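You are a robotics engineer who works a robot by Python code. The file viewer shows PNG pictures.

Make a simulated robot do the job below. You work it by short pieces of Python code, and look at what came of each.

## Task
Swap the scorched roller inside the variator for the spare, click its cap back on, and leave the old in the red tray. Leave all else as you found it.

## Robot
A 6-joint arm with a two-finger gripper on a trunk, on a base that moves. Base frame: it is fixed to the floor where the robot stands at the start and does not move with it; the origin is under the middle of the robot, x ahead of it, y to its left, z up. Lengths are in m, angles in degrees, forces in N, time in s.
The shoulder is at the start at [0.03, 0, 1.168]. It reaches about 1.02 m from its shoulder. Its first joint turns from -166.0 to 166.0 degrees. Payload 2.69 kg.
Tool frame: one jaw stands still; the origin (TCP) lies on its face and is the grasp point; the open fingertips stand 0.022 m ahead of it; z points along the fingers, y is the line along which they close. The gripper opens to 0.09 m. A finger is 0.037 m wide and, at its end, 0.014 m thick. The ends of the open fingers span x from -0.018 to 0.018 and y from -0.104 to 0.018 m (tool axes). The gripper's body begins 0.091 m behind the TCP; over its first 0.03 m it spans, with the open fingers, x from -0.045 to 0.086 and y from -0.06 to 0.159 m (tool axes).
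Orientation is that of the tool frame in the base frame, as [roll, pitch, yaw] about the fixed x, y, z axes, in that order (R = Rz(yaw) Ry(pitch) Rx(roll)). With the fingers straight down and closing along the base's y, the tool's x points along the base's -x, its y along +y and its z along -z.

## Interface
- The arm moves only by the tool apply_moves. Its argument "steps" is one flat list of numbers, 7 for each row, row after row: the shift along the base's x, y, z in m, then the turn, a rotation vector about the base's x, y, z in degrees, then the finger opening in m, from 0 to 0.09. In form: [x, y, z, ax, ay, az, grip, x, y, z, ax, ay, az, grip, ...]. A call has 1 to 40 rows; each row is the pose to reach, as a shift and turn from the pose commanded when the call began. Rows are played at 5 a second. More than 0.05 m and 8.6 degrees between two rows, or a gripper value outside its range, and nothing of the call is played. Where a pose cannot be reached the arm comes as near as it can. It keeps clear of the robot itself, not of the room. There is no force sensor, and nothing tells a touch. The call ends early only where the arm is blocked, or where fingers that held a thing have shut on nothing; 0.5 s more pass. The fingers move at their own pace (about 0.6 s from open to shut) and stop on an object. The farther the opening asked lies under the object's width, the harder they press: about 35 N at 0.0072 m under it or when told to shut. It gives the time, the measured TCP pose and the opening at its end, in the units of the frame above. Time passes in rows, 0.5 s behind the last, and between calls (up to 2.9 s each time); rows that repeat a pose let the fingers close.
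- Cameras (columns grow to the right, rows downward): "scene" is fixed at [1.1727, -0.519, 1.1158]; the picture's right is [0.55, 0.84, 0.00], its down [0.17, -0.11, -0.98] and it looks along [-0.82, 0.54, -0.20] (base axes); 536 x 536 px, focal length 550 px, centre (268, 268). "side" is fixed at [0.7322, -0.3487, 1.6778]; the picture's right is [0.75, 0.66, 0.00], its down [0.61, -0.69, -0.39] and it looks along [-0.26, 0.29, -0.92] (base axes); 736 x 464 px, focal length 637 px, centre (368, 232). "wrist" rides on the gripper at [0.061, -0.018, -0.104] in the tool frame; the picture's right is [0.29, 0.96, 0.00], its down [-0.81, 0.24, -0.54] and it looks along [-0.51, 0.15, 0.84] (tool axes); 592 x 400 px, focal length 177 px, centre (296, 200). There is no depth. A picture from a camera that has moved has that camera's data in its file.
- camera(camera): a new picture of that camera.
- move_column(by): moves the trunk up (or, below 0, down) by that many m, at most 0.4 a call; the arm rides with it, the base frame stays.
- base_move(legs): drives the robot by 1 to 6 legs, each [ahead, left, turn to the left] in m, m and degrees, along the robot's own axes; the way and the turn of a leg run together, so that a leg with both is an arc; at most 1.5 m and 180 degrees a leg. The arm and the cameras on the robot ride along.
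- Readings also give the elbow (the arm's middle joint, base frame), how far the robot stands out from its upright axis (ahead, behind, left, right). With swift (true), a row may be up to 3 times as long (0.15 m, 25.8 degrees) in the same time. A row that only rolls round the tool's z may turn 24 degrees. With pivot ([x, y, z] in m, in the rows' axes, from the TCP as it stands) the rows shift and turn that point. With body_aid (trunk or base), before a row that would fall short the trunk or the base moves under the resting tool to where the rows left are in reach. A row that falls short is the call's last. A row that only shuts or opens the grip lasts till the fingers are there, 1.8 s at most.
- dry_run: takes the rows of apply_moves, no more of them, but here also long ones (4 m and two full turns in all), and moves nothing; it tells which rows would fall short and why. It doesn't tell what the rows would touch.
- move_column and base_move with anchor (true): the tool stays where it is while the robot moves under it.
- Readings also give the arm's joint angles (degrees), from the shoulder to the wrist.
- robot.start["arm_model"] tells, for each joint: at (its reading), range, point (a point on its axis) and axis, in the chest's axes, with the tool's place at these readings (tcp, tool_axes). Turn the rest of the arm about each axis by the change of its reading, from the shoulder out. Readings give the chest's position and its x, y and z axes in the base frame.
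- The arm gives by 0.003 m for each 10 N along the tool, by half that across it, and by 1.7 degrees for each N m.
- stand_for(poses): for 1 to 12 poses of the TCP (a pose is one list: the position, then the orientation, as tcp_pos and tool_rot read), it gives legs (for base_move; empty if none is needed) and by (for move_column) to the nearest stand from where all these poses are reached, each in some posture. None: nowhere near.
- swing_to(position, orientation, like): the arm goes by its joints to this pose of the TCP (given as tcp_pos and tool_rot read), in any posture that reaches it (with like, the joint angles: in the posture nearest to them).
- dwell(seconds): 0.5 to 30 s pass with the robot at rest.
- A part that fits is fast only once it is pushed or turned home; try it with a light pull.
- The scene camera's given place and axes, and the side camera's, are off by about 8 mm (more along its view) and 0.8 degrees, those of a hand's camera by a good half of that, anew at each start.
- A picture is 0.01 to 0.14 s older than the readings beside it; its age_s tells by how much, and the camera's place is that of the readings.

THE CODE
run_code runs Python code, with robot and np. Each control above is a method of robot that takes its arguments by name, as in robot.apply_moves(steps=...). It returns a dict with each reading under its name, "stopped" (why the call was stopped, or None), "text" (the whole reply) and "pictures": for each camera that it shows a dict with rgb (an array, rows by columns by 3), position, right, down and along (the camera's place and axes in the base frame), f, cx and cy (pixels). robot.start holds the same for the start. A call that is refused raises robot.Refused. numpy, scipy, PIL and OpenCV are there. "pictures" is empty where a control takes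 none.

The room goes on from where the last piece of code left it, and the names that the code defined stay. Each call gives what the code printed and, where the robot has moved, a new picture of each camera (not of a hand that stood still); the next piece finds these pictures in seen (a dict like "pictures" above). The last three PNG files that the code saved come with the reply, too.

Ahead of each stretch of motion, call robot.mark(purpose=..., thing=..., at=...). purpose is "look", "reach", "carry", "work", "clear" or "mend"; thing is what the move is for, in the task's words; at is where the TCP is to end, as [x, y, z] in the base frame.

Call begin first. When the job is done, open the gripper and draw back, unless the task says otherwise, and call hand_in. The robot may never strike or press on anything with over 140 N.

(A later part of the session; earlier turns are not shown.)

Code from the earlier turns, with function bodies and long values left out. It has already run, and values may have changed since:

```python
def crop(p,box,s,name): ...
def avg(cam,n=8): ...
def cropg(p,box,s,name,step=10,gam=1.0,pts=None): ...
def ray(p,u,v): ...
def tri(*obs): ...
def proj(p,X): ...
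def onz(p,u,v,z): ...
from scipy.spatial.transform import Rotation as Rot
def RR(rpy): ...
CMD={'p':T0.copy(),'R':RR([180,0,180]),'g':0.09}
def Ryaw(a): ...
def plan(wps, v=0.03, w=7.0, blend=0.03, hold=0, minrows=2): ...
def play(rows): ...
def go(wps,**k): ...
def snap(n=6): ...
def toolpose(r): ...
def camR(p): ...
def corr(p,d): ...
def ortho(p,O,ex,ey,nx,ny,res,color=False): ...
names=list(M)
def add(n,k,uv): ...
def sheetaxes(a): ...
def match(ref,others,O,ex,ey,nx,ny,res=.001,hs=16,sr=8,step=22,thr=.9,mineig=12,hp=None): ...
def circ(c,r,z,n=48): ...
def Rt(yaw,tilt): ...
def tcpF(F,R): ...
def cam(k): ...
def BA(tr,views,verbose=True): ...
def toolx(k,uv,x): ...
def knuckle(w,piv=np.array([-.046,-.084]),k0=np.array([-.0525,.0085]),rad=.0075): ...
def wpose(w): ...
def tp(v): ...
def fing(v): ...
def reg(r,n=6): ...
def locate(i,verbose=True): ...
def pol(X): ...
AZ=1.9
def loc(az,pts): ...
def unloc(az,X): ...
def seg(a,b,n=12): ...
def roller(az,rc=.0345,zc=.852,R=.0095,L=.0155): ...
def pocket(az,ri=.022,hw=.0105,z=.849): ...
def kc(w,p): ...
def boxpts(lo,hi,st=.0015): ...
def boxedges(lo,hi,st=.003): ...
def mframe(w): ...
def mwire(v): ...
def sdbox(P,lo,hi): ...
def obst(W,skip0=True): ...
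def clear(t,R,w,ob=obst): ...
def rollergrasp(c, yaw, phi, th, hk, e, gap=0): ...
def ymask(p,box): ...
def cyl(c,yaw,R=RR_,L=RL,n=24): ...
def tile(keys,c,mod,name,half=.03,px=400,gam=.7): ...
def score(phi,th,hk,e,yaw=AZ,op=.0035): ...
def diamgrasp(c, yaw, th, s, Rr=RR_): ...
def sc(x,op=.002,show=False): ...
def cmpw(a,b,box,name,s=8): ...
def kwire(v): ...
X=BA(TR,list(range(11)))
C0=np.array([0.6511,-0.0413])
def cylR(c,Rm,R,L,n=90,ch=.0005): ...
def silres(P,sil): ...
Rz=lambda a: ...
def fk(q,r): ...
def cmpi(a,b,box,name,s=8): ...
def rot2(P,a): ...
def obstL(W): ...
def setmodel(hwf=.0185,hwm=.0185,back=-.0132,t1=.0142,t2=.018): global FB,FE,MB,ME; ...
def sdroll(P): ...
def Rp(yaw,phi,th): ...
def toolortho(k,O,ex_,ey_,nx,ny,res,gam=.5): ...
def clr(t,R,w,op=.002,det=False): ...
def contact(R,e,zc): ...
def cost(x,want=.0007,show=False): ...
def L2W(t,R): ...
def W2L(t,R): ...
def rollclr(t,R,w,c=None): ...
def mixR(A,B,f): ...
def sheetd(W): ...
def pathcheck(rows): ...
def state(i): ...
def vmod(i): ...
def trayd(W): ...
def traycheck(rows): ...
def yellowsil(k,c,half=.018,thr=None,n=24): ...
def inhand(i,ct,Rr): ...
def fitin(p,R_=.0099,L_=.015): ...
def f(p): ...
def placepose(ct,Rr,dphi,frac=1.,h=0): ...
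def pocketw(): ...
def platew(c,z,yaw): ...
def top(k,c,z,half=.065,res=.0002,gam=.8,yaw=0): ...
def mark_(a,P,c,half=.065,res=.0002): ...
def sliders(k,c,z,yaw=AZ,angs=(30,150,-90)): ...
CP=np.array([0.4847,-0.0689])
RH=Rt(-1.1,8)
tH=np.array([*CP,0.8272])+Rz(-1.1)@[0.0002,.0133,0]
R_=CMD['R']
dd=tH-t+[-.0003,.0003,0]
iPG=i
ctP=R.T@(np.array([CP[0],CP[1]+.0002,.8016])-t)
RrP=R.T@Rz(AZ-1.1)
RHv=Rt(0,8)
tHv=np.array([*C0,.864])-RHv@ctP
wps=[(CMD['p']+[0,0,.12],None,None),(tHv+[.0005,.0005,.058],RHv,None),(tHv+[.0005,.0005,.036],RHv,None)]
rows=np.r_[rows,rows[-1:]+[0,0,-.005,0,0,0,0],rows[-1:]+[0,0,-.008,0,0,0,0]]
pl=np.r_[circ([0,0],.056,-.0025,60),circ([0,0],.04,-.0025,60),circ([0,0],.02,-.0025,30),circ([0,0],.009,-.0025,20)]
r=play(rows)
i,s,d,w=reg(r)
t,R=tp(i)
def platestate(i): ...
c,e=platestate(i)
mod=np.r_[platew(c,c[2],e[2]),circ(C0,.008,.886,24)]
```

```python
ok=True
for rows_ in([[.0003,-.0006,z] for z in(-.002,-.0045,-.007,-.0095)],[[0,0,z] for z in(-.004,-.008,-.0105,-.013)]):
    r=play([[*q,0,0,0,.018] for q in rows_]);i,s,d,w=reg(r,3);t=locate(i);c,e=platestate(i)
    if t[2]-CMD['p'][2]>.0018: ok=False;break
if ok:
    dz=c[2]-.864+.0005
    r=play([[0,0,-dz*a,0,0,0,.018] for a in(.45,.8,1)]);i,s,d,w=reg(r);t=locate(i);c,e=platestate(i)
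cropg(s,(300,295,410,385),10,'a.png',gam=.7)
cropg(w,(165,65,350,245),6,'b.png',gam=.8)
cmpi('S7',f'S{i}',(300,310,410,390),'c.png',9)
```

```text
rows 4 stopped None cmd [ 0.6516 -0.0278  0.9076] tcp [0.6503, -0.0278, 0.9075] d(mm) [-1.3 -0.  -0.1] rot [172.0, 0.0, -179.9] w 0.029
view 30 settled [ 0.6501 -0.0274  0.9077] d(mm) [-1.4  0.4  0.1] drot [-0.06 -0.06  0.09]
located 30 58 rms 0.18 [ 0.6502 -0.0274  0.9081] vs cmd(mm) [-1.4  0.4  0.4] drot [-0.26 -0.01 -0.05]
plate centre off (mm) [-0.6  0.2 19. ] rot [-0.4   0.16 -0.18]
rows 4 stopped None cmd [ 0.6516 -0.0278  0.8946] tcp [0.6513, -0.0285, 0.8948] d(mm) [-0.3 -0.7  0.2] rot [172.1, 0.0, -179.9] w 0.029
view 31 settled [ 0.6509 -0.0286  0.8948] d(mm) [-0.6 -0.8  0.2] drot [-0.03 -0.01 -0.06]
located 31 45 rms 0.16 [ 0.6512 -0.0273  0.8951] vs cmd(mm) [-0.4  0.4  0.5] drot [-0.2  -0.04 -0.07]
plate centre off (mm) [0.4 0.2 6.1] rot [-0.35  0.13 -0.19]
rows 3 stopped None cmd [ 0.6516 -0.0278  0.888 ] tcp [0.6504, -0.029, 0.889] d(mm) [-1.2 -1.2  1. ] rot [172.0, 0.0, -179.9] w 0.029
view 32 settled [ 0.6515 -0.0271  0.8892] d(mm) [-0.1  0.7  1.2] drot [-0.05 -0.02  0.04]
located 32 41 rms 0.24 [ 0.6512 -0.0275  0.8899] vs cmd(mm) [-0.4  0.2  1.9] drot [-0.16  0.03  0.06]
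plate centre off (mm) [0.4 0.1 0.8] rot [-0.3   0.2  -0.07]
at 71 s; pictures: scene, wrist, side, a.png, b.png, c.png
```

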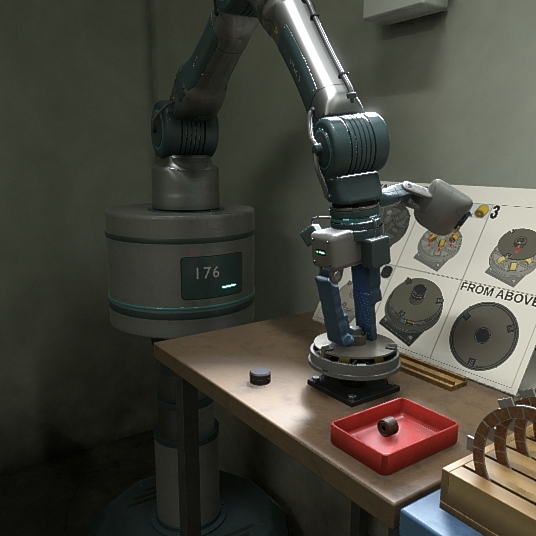

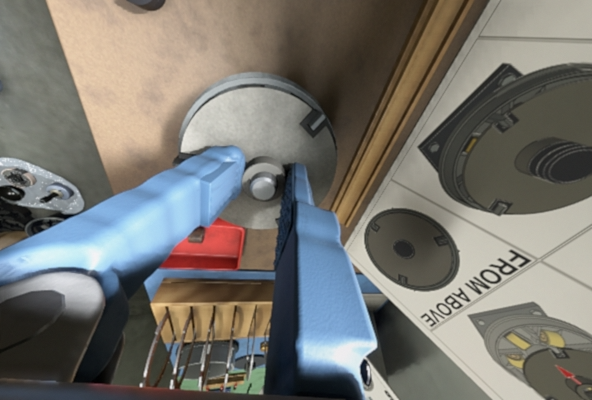

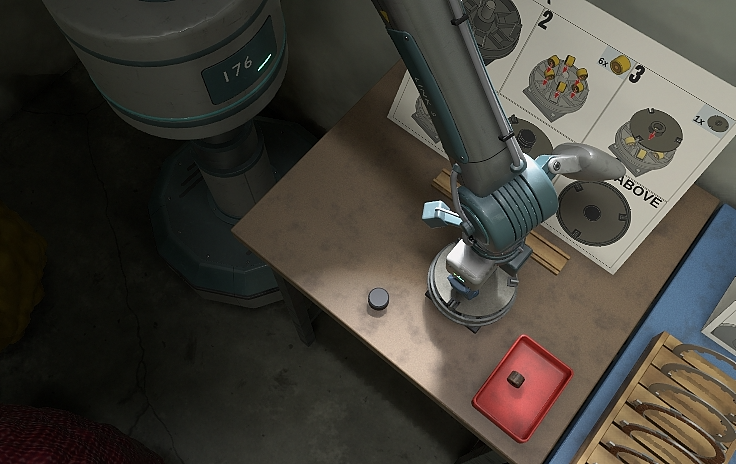

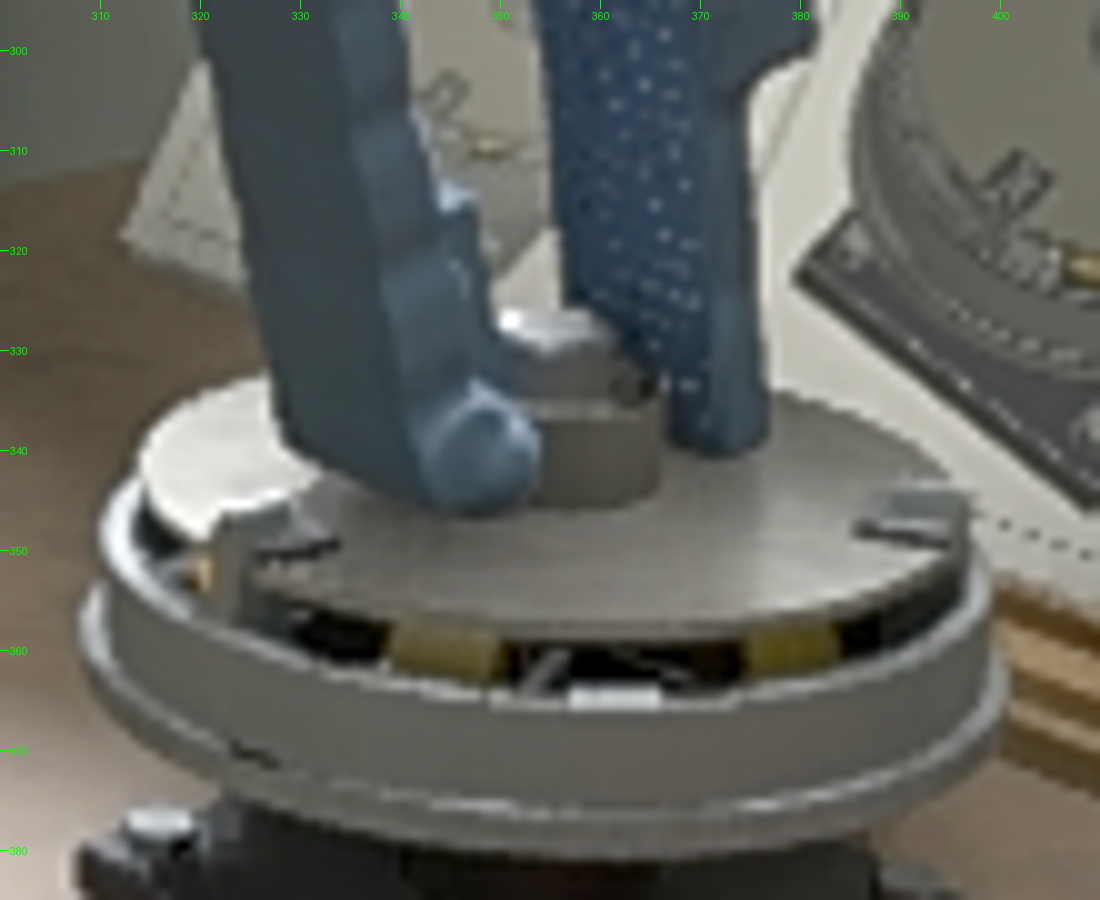

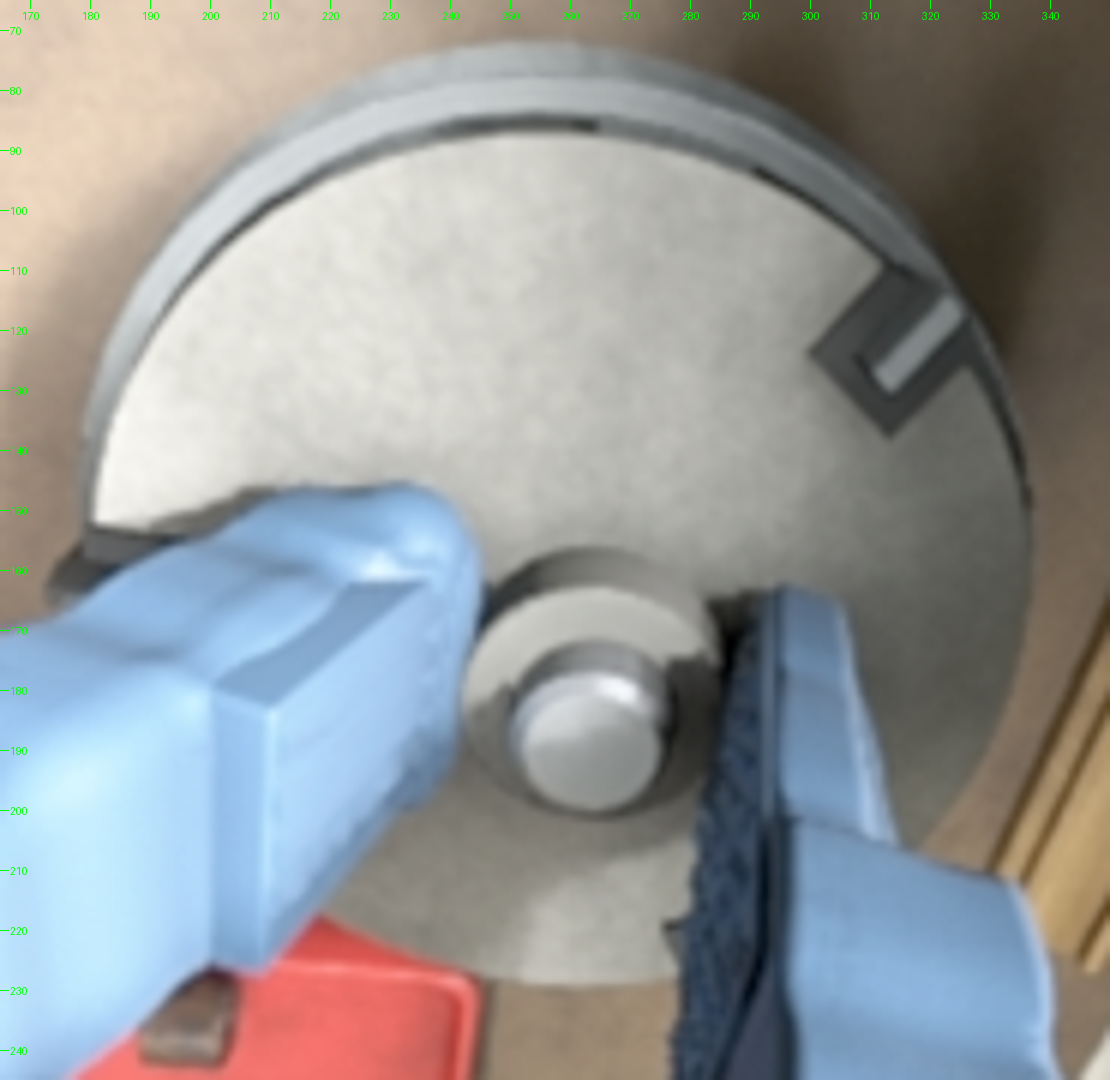

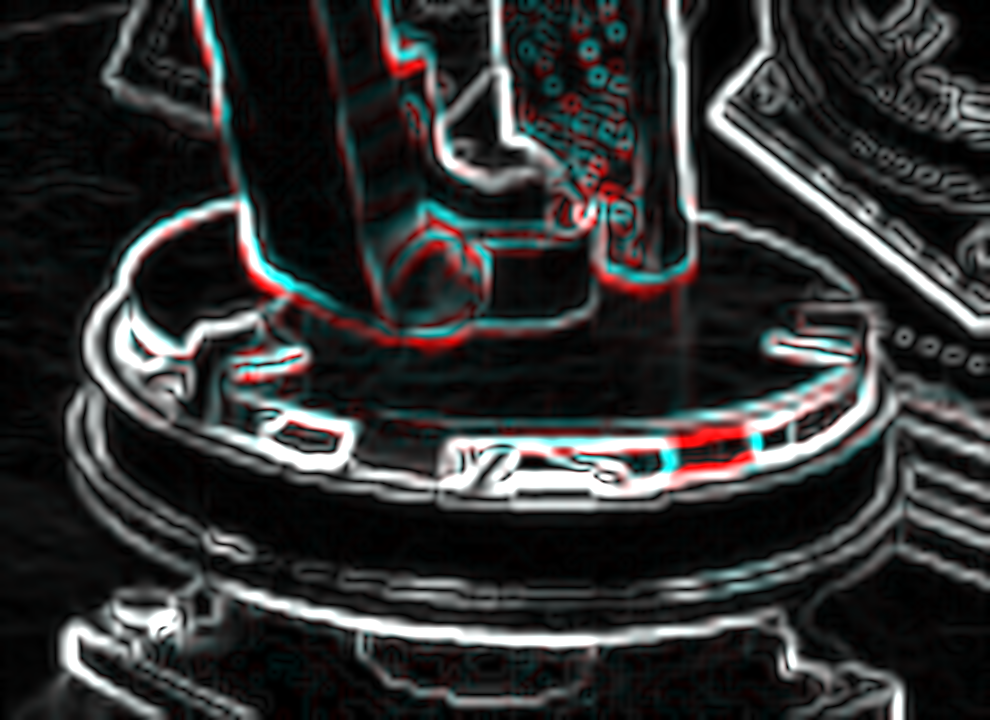

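```python
CC=np.array([0.5629,-0.1369]);R6=Rt(0,6);tC=np.array([CC[0],CC[1]+.0135,.8232])
robot.mark(purpose='clear',thing='variator plate',at=(CMD['p']+[0,0,.04]).round(4).tolist())
r=play([[0,0,.001,0,0,0,.029],[0,.001,.003,0,0,0,.037]])
robot.mark(purpose='reach',thing='variator cap',at=tC.round(4).tolist())
wps=[(CMD['p']+[0,.002,.046],None,.038),(tC+[0,.004,.112],R6,.038),(tC+[0,.004,.007],R6,.038)]
rows=plan(wps,v=.026,blend=.026);pathcheck(rows)
r=play(rows)
i,s,d,w=reg(r);locate(i);t,R=tp(i);print('to go',tC-t)
mod=np.r_[circ(CC,.0135,.8147,32),circ(CC,.0145,.7987,32)]
cmpi('S5',f'S{i}',(300,310,410,390),'a.png',9)
tile([f'S{i}',f'W{i}'],[*CC,.81],np.r_[mod,kwire(i)],'b.png',half=.04,px=600)
cropg(d,(420,230,530,335),8,'c.png',gam=.8)
```

```text
rows 2 stopped None cmd [ 0.6516 -0.0268  0.891 ] tcp [0.6507, -0.026, 0.8912] d(mm) [-0.9  0.8  0.2] rot [172.0, -0.1, -179.9] w 0.0373
fingers/body/sheet/table mm
[[ 10  13  27  29  36  52  62  61  47  39  37  37  37]
 [ 98 113 134 138 140 142 146 143 123 100  77  61  54]
 [ 92  99 114 129 142 155 168 174 165 153 141 133 129]
 [ 76  91 111 114 113 113 113 103  80  56  32  16   8]]
every row is in reach
rows 13 stopped None cmd [ 0.5629 -0.1194  0.8302] tcp [0.5607, -0.1217, 0.8298] d(mm) [-2.2 -2.3 -0.4] rot [174.0, 0.0, -179.9] w 0.0373
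view 33 settled [ 0.5601 -0.1209  0.8308] d(mm) [-2.8 -1.5  0.6] drot [-0.03 -0.01  0.07]
located 33 10 rms 0.18 [ 0.5607 -0.1216  0.8307] vs cmd(mm) [-2.2 -2.2  0.5] drot [-0.03 -0.12  0.02]
to go [ 0.0022 -0.0018 -0.0075]
at 75 s; pictures: scene, wrist, side, a.png, b.png, c.png
```

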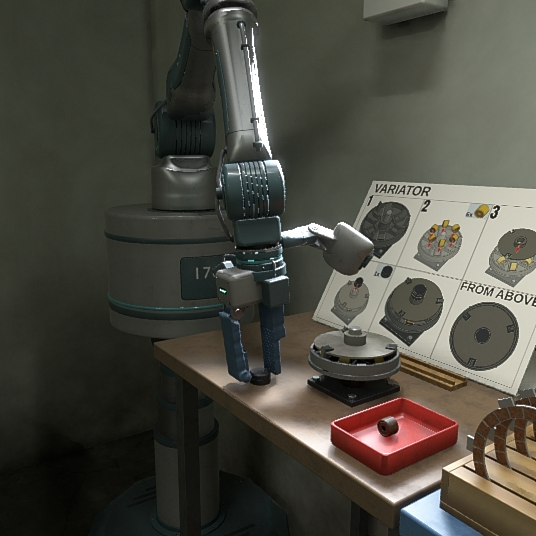

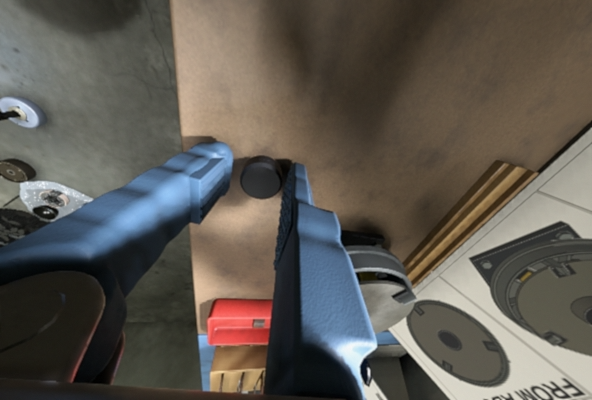

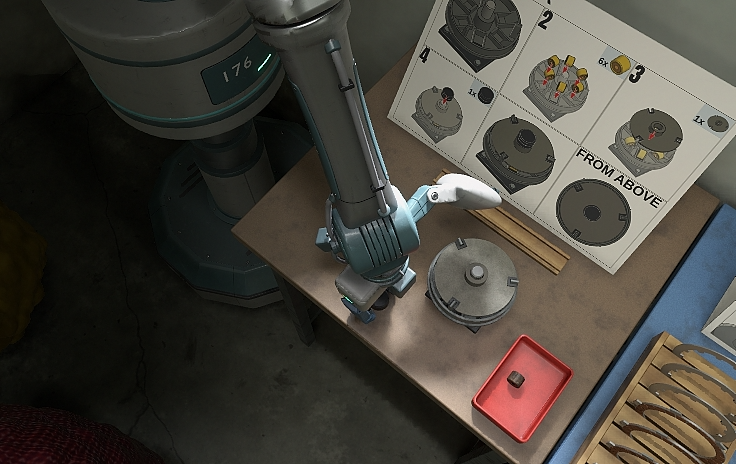

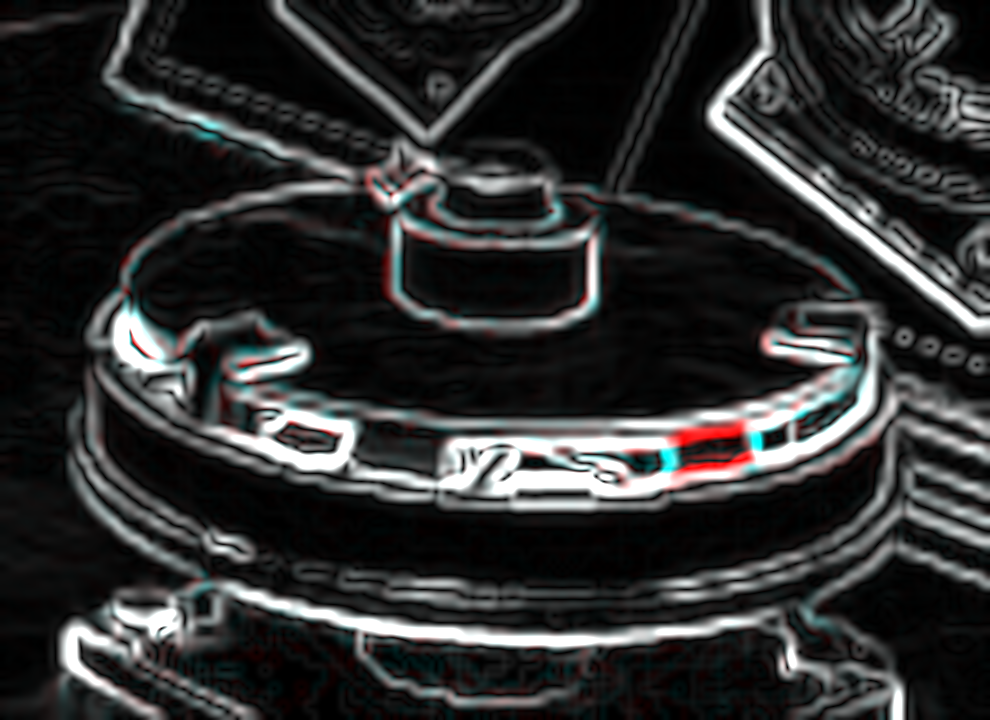

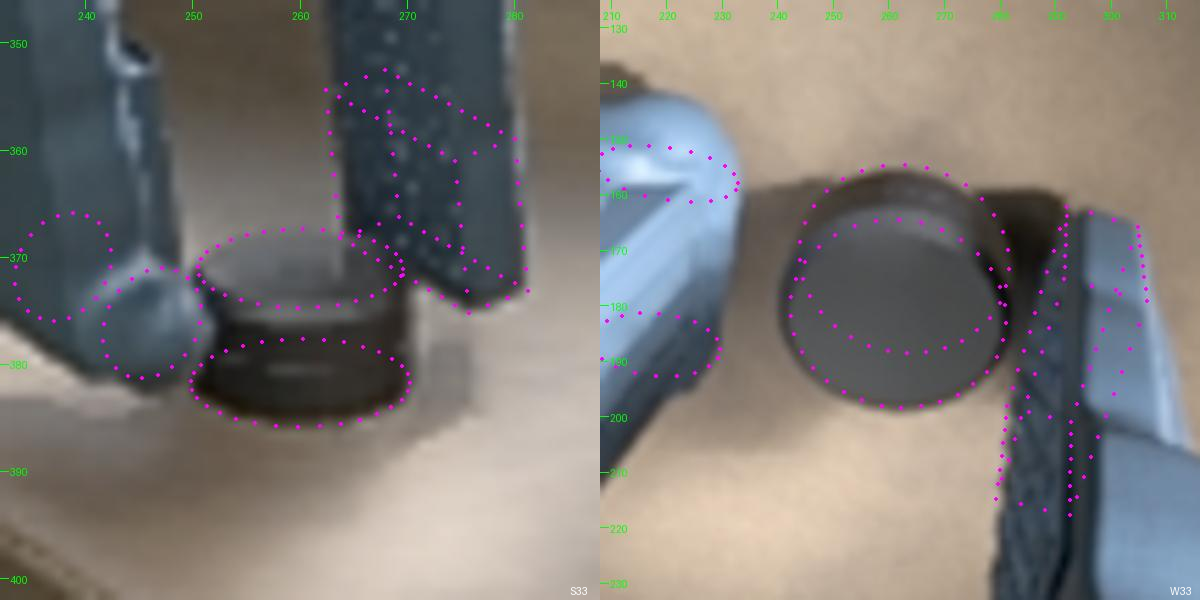

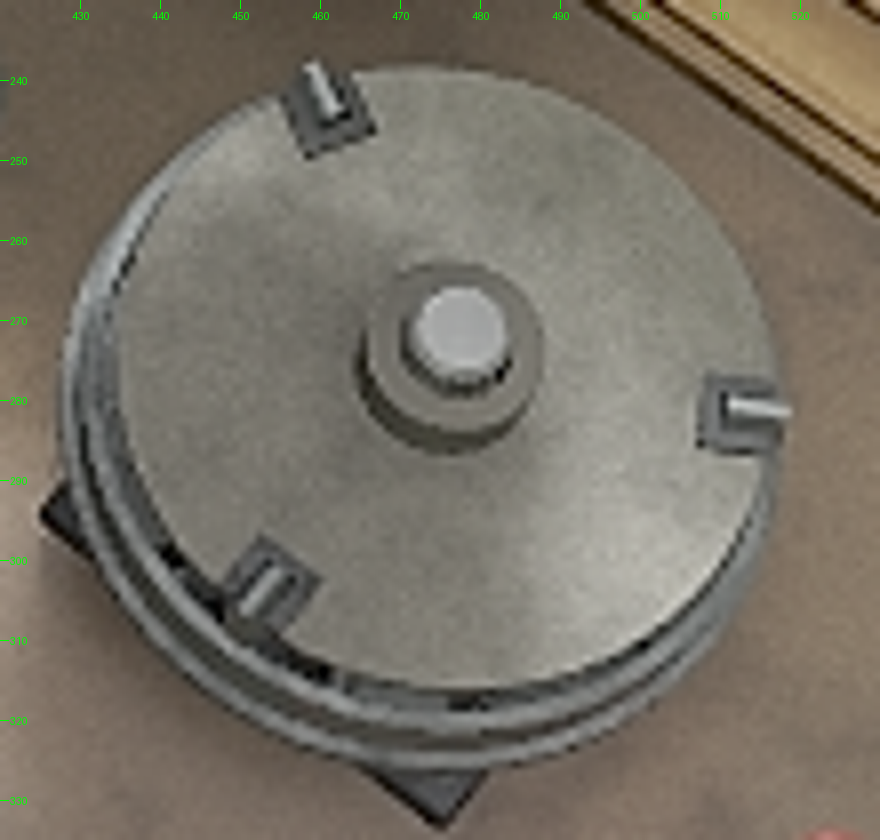

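```python
dd=tC-t+[-.0002,-.0003,0]
r=play([[*(dd*.55),0,0,0,.038],[*dd,0,0,0,.033],[*dd,0,0,0,.029],[*dd,0,0,0,.025],[*dd,0,0,0,.018]])
i,s,d,w=reg(r);locate(i);t,R=tp(i);print('to go',tC-t);iCG=i
tile([f'S{i}',f'W{i}'],[*CC,.81],np.r_[mod,kwire(i)],'b.png',half=.035,px=600)
cmpw(5,i,(220,135,320,220),'a.png',10)
```

```text
rows 5 stopped None cmd [ 0.5649 -0.1215  0.8227] tcp [0.5632, -0.1248, 0.824] d(mm) [-1.7 -3.3  1.3] rot [173.9, -0.1, -179.9] w 0.0283
view 34 settled [ 0.5639 -0.1226  0.8239] d(mm) [-0.9 -1.   1.2] drot [0.05 0.17 0.04]
located 34 8 rms 0.14 [ 0.5634 -0.1234  0.8235] vs cmd(mm) [-1.5 -1.9  0.9] drot [0.02 0.07 0.06]
to go [-0.0005  0.     -0.0003]
at 77 s; pictures: scene, wrist, side, b.png, a.png
```

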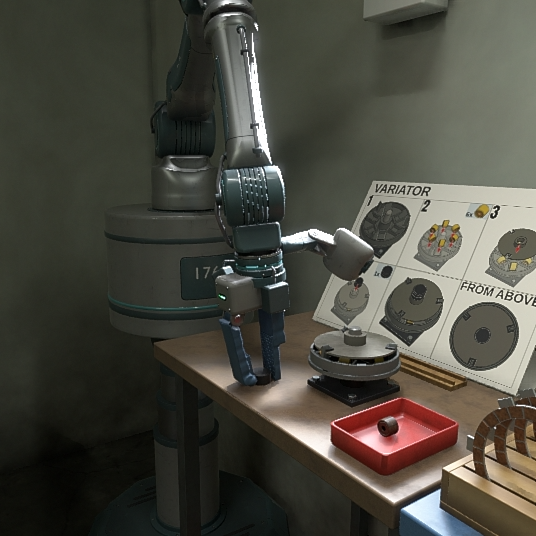

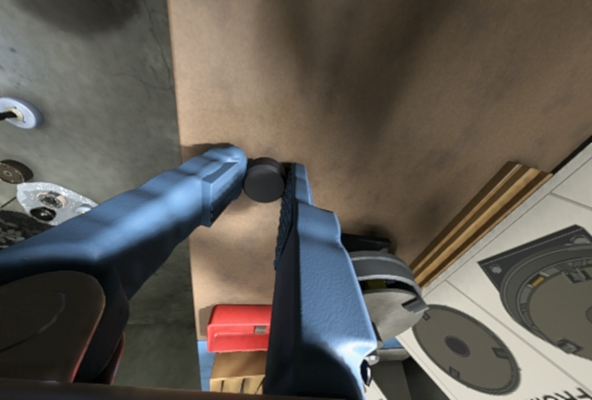

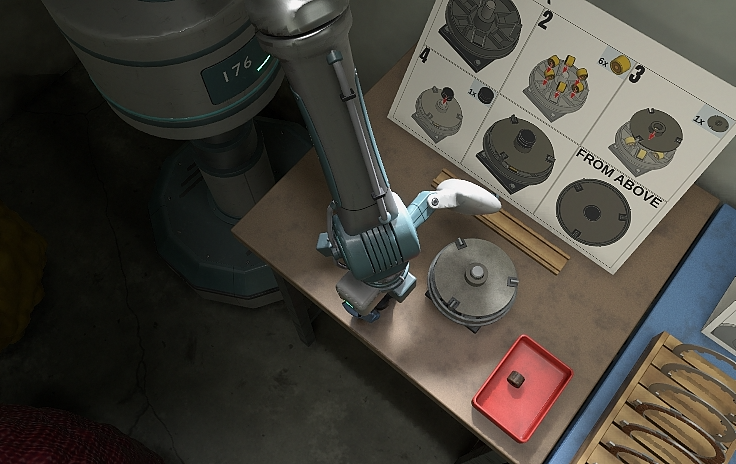

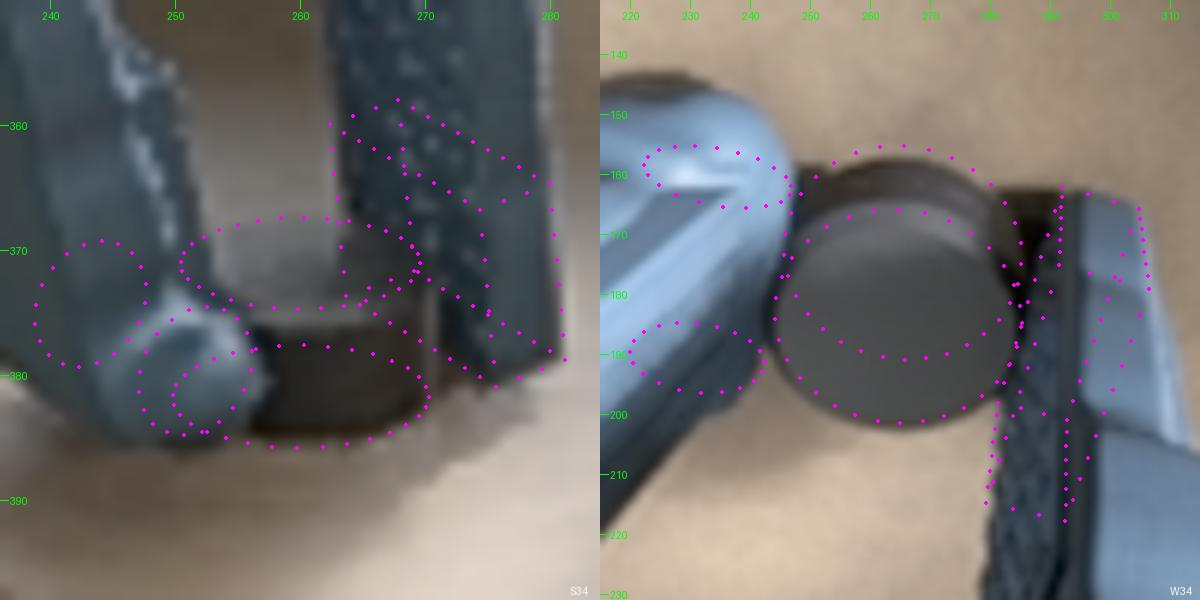

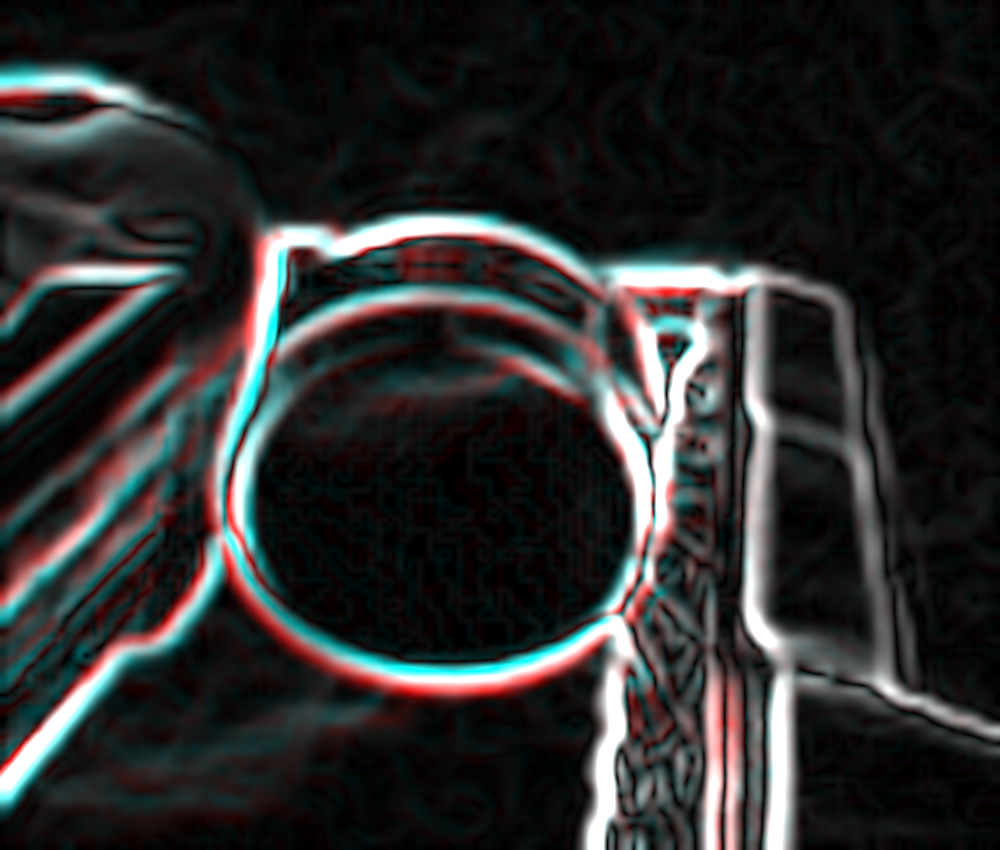

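```python
CT=np.array([*X[names.index('captop')][:2],0.8937]);CT[:2]=(CT[:2]+C0)/2
uv=proj(cam('W3'),CT)+[.25,-.55];t,R=tp(iCG);q=onz(cam(f'W{iCG}'),*uv,t[2]-.0085);ctC=R.T@(q-t);RrC=R.T.copy();print(uv,q-t)
tCv=CT-R6@ctC;print(tCv)
robot.mark(purpose='carry',thing='variator cap',at=tCv.round(4).tolist())
wps=[(CMD['p']+[0,0,.118],None,None),(tCv+[.0007,0,.04],R6,None),(tCv+[.0007,0,.02],R6,None)]
rows=plan(wps,v=.026,blend=.035);rows=np.r_[rows,rows[-1:]+[0,0,-.005,0,0,0,0],rows[-1:]+[0,0,-.008,0,0,0,0]];pathcheck(rows)
r=play(rows)
i,s,d,w=reg(r);locate(i)
def capstate(i):
    t,R=tp(i);c=t+R@ctC;print('cap off (mm)',((c-CT)*1e3).round(1),'rot',Rot.from_matrix(R@RrC).as_euler('xyz',degrees=True).round(2));return c
c=capstate(i)
mod=np.r_[circ(c,.0135,c[2],32),circ(c,.0145,c[2]-.016,32),circ(C0,.008,.886,24),circ(C0,.0148,.8775,32)]
cropg(s,(325,295,390,355),15,'a.png',gam=.7,pts=proj(s,mod))
cropg(w,(225,135,305,215),12,'b.png',gam=.7,pts=proj(cam(f'W{i}'),mod))
cmpw(4,i,(220,135,320,220),'c.png',8)
```

```text
[264.6513 186.2569] [ 0.0004 -0.0135 -0.0085]
[ 0.6506 -0.0278  0.9022]
fingers/body/sheet/table mm
[[ 37  37  38  44  58  66  59  42  34  32  24  16  12  10]
 [ 54  69  93 118 140 150 148 146 144 140 130 122 117 114]
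 [131 139 152 164 175 174 160 145 130 114 102  98  96  94]
 [ 10  26  51  75 100 117 120 120 121 119 109 101  96  93]]
every row is in reach
rows 14 stopped None cmd [ 0.6513 -0.0278  0.9142] tcp [0.6498, -0.0279, 0.9144] d(mm) [-1.5 -0.1  0.2] rot [173.9, -0.1, -179.9] w 0.0283
view 35 settled [ 0.6498 -0.0288  0.9153] d(mm) [-1.5 -0.9  1.1] drot [0.04 0.22 0.05]
located 35 59 rms 0.18 [ 0.6504 -0.0287  0.9152] vs cmd(mm) [-0.9 -0.9  1. ] drot [-0.07  0.16  0.04]
cap off (mm) [-0.2 -0.9 13. ] rot [-0.09  0.09 -0.02]
at 80 s; pictures: scene, wrist, side, a.png, b.png, c.png
```

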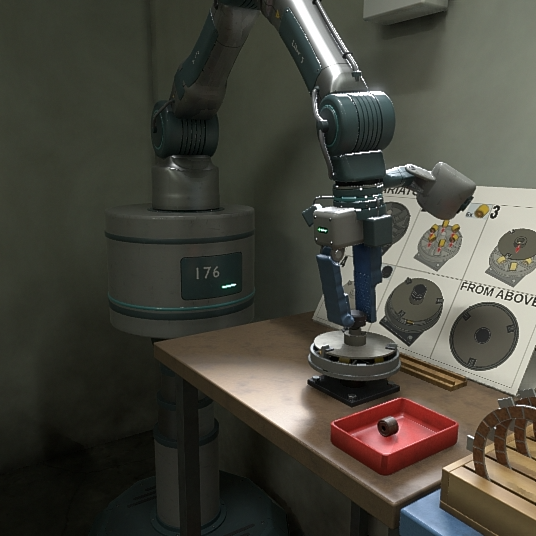

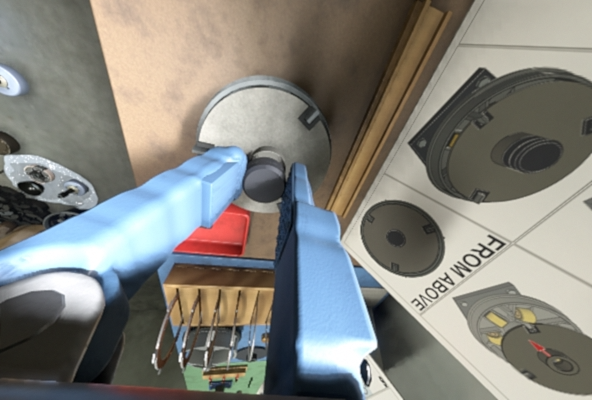

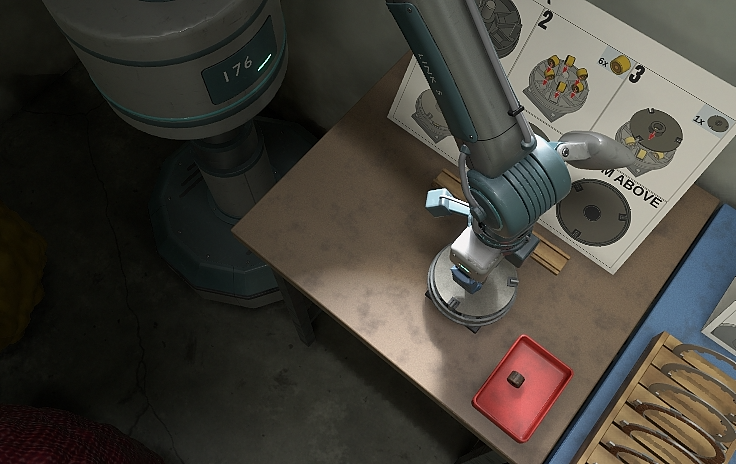

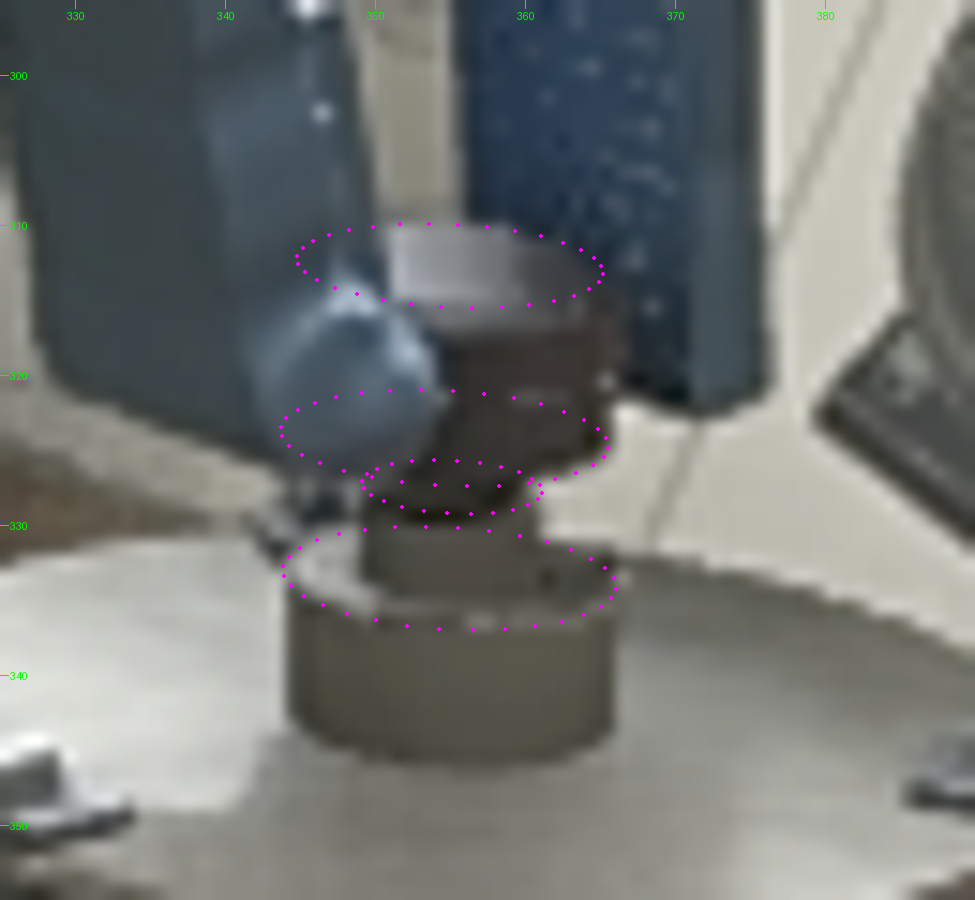

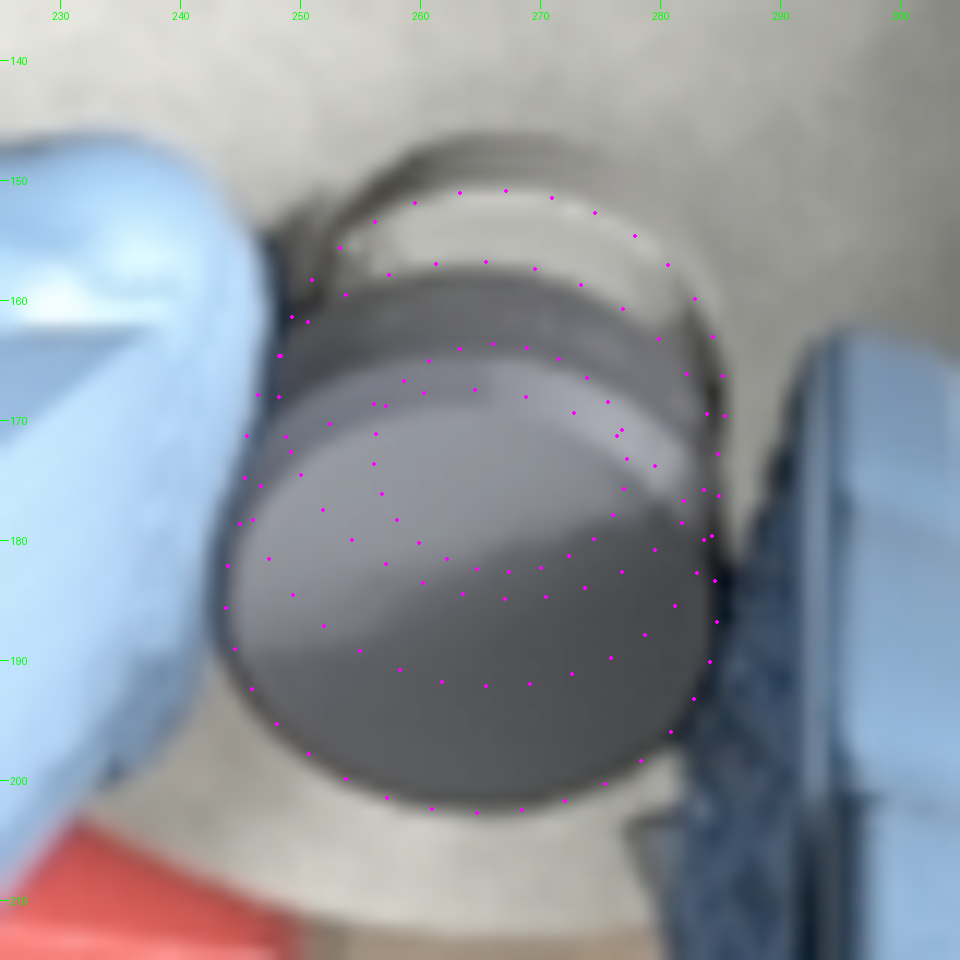

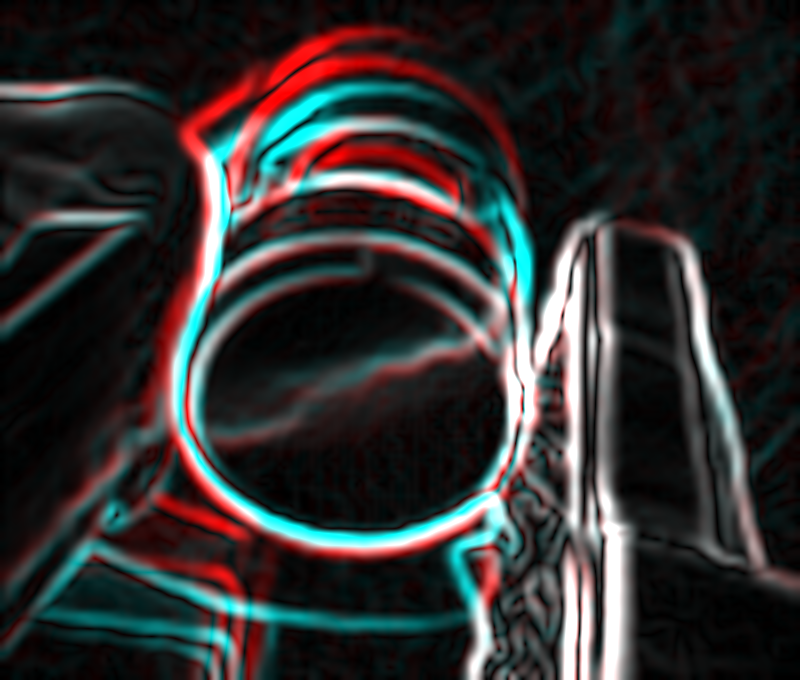

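```python
r=play([[.0001,.0007,z,0,0,0,.018] for z in(-.002,-.0045,-.007,-.009)])
i,s,d,w=reg(r,4);t=locate(i);c=capstate(i)
if t[2]-CMD['p'][2]<.002:
    robot.mark(purpose='work',thing='variator cap',at=tCv.round(4).tolist())
    dz=c[2]-CT[2]+.008
    r=play([[0,0,-dz*a,0,0,0,.018] for a in(.2,.4,.6,.8,1)])
    i,s,d,w=reg(r);t=locate(i);c=capstate(i)
mod=np.r_[circ(CT,.0135,CT[2],32),circ(C0,.0148,.8775,32)]
cropg(s,(325,300,390,355),15,'a.png',gam=.7,pts=proj(s,mod))
cmpi('S3',f'S{i}',(325,300,390,355),'b.png',14)
cmpw(35,i,(220,135,320,220),'c.png',8)
```

```text
rows 4 stopped None cmd [ 0.6514 -0.0271  0.9052] tcp [0.6512, -0.0274, 0.9055] d(mm) [-0.2 -0.3  0.3] rot [173.9, -0.1, -179.9] w 0.0283
view 36 settled [ 0.6514 -0.0272  0.9062] d(mm) [-0.  -0.1  1. ] drot [0.05 0.16 0.02]
located 36 50 rms 0.19 [ 0.6506 -0.0273  0.9062] vs cmd(mm) [-0.8 -0.2  1. ] drot [-0.14  0.14  0.03]
cap off (mm) [-0.   0.5  4. ] rot [-0.16  0.07 -0.03]
rows 5 stopped None cmd [ 0.6514 -0.0271  0.8932] tcp [0.6514, -0.0275, 0.9014] d(mm) [ 0.  -0.4  8.2] rot [174.3, 0.0, 179.8] w 0.0283
view 37 settled [ 0.6497 -0.0291  0.9012] d(mm) [-1.7 -2.   8.1] drot [-0.4   0.02 -0.23]
located 37 44 rms 0.28 [ 0.6504 -0.0277  0.9022] vs cmd(mm) [-1.  -0.6  9.1] drot [-0.42  0.01 -0.25]
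cap off (mm) [-0.2  0.   0.1] rot [-0.45 -0.06 -0.31]
at 82 s; pictures: scene, wrist, side, a.png, b.png, c.png
```

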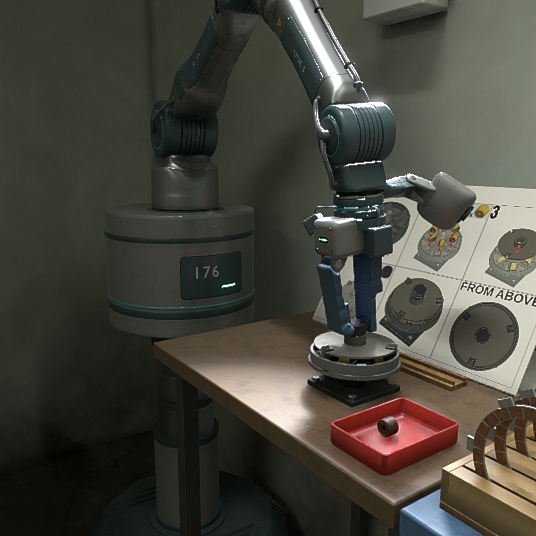

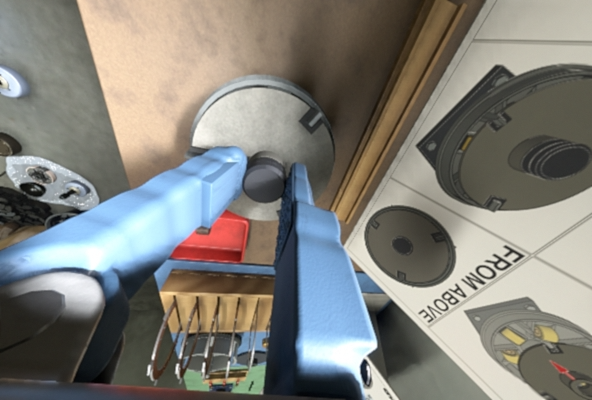

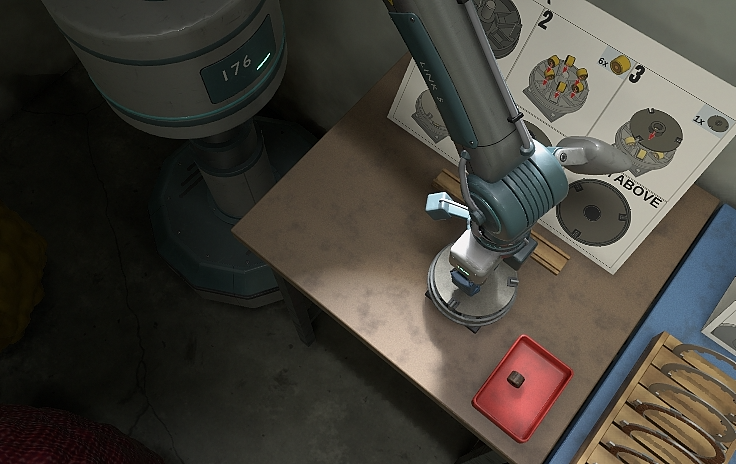

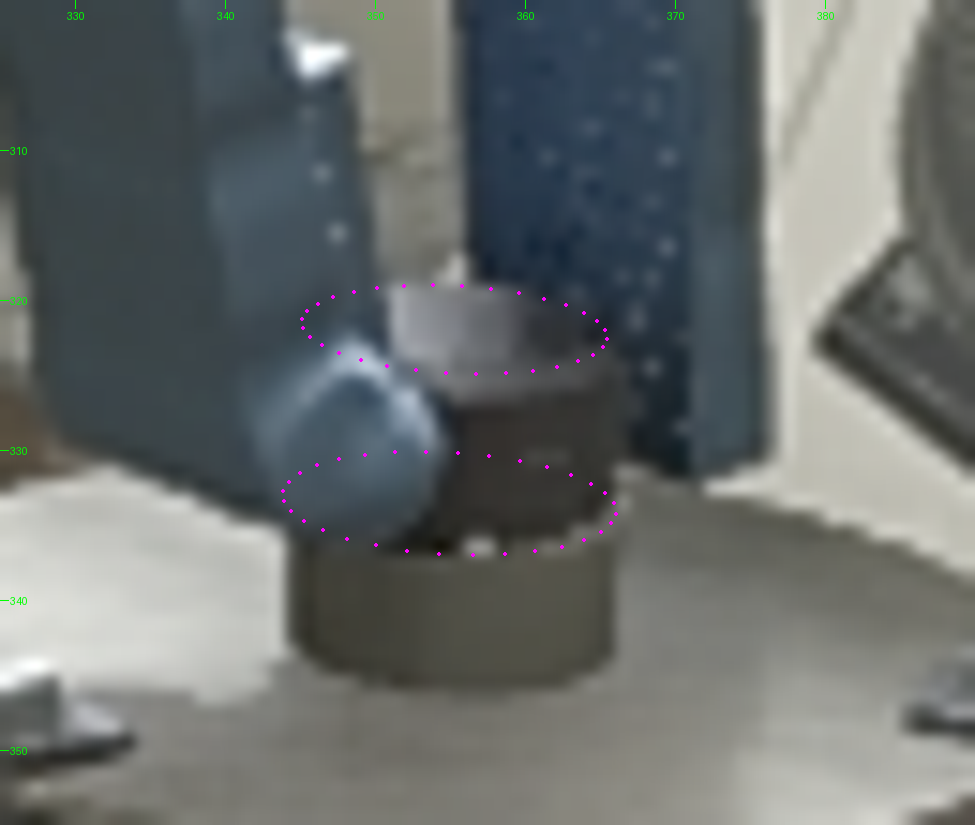

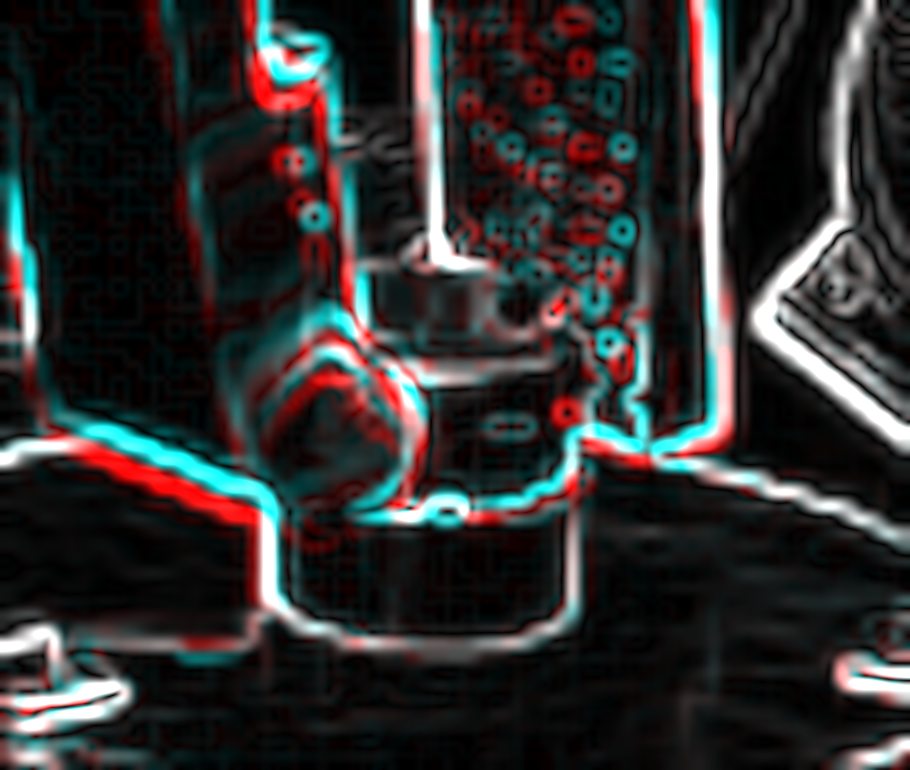

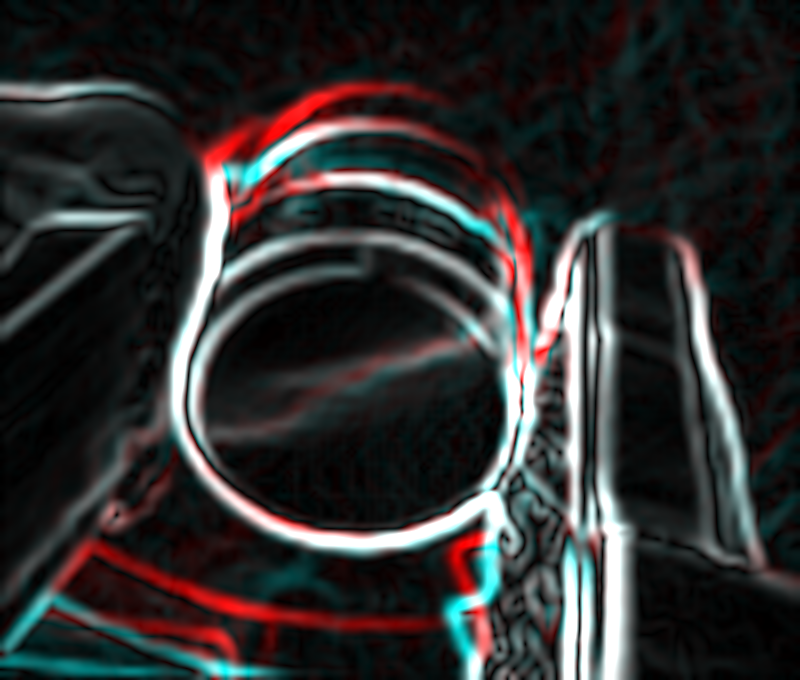

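```python
dz=.9035-CMD['p'][2]
r=play([[0,0,dz*a,0,0,0,.018] for a in(.35,.7,.9,1)])
i,s,d,w=reg(r);t=locate(i);c=capstate(i)
cropg(s,(325,300,390,355),12,'a.png',gam=.7,pts=proj(s,mod))
cmpi('S37',f'S{i}',(325,300,390,355),'b.png',14)
cmpw(37,i,(170,70,350,230),'c.png',6)
```

```text
rows 4 stopped None cmd [ 0.6514 -0.0271  0.9035] tcp [0.6514, -0.0275, 0.9014] d(mm) [ 0.  -0.4 -2.1] rot [174.3, -0.3, 179.7] w 0.0283
view 38 settled [ 0.651  -0.0278  0.9023] d(mm) [-0.3 -0.7 -1.2] drot [-0.39  0.34 -0.18]
located 38 45 rms 0.66 [ 0.6509 -0.0277  0.9025] vs cmd(mm) [-0.5 -0.6 -1. ] drot [-0.5   0.27 -0.16]
cap off (mm) [ 0.2 -0.   0.4] rot [-0.52  0.2  -0.22]
at 83 s; pictures: scene, wrist, side, a.png, b.png, c.png
```

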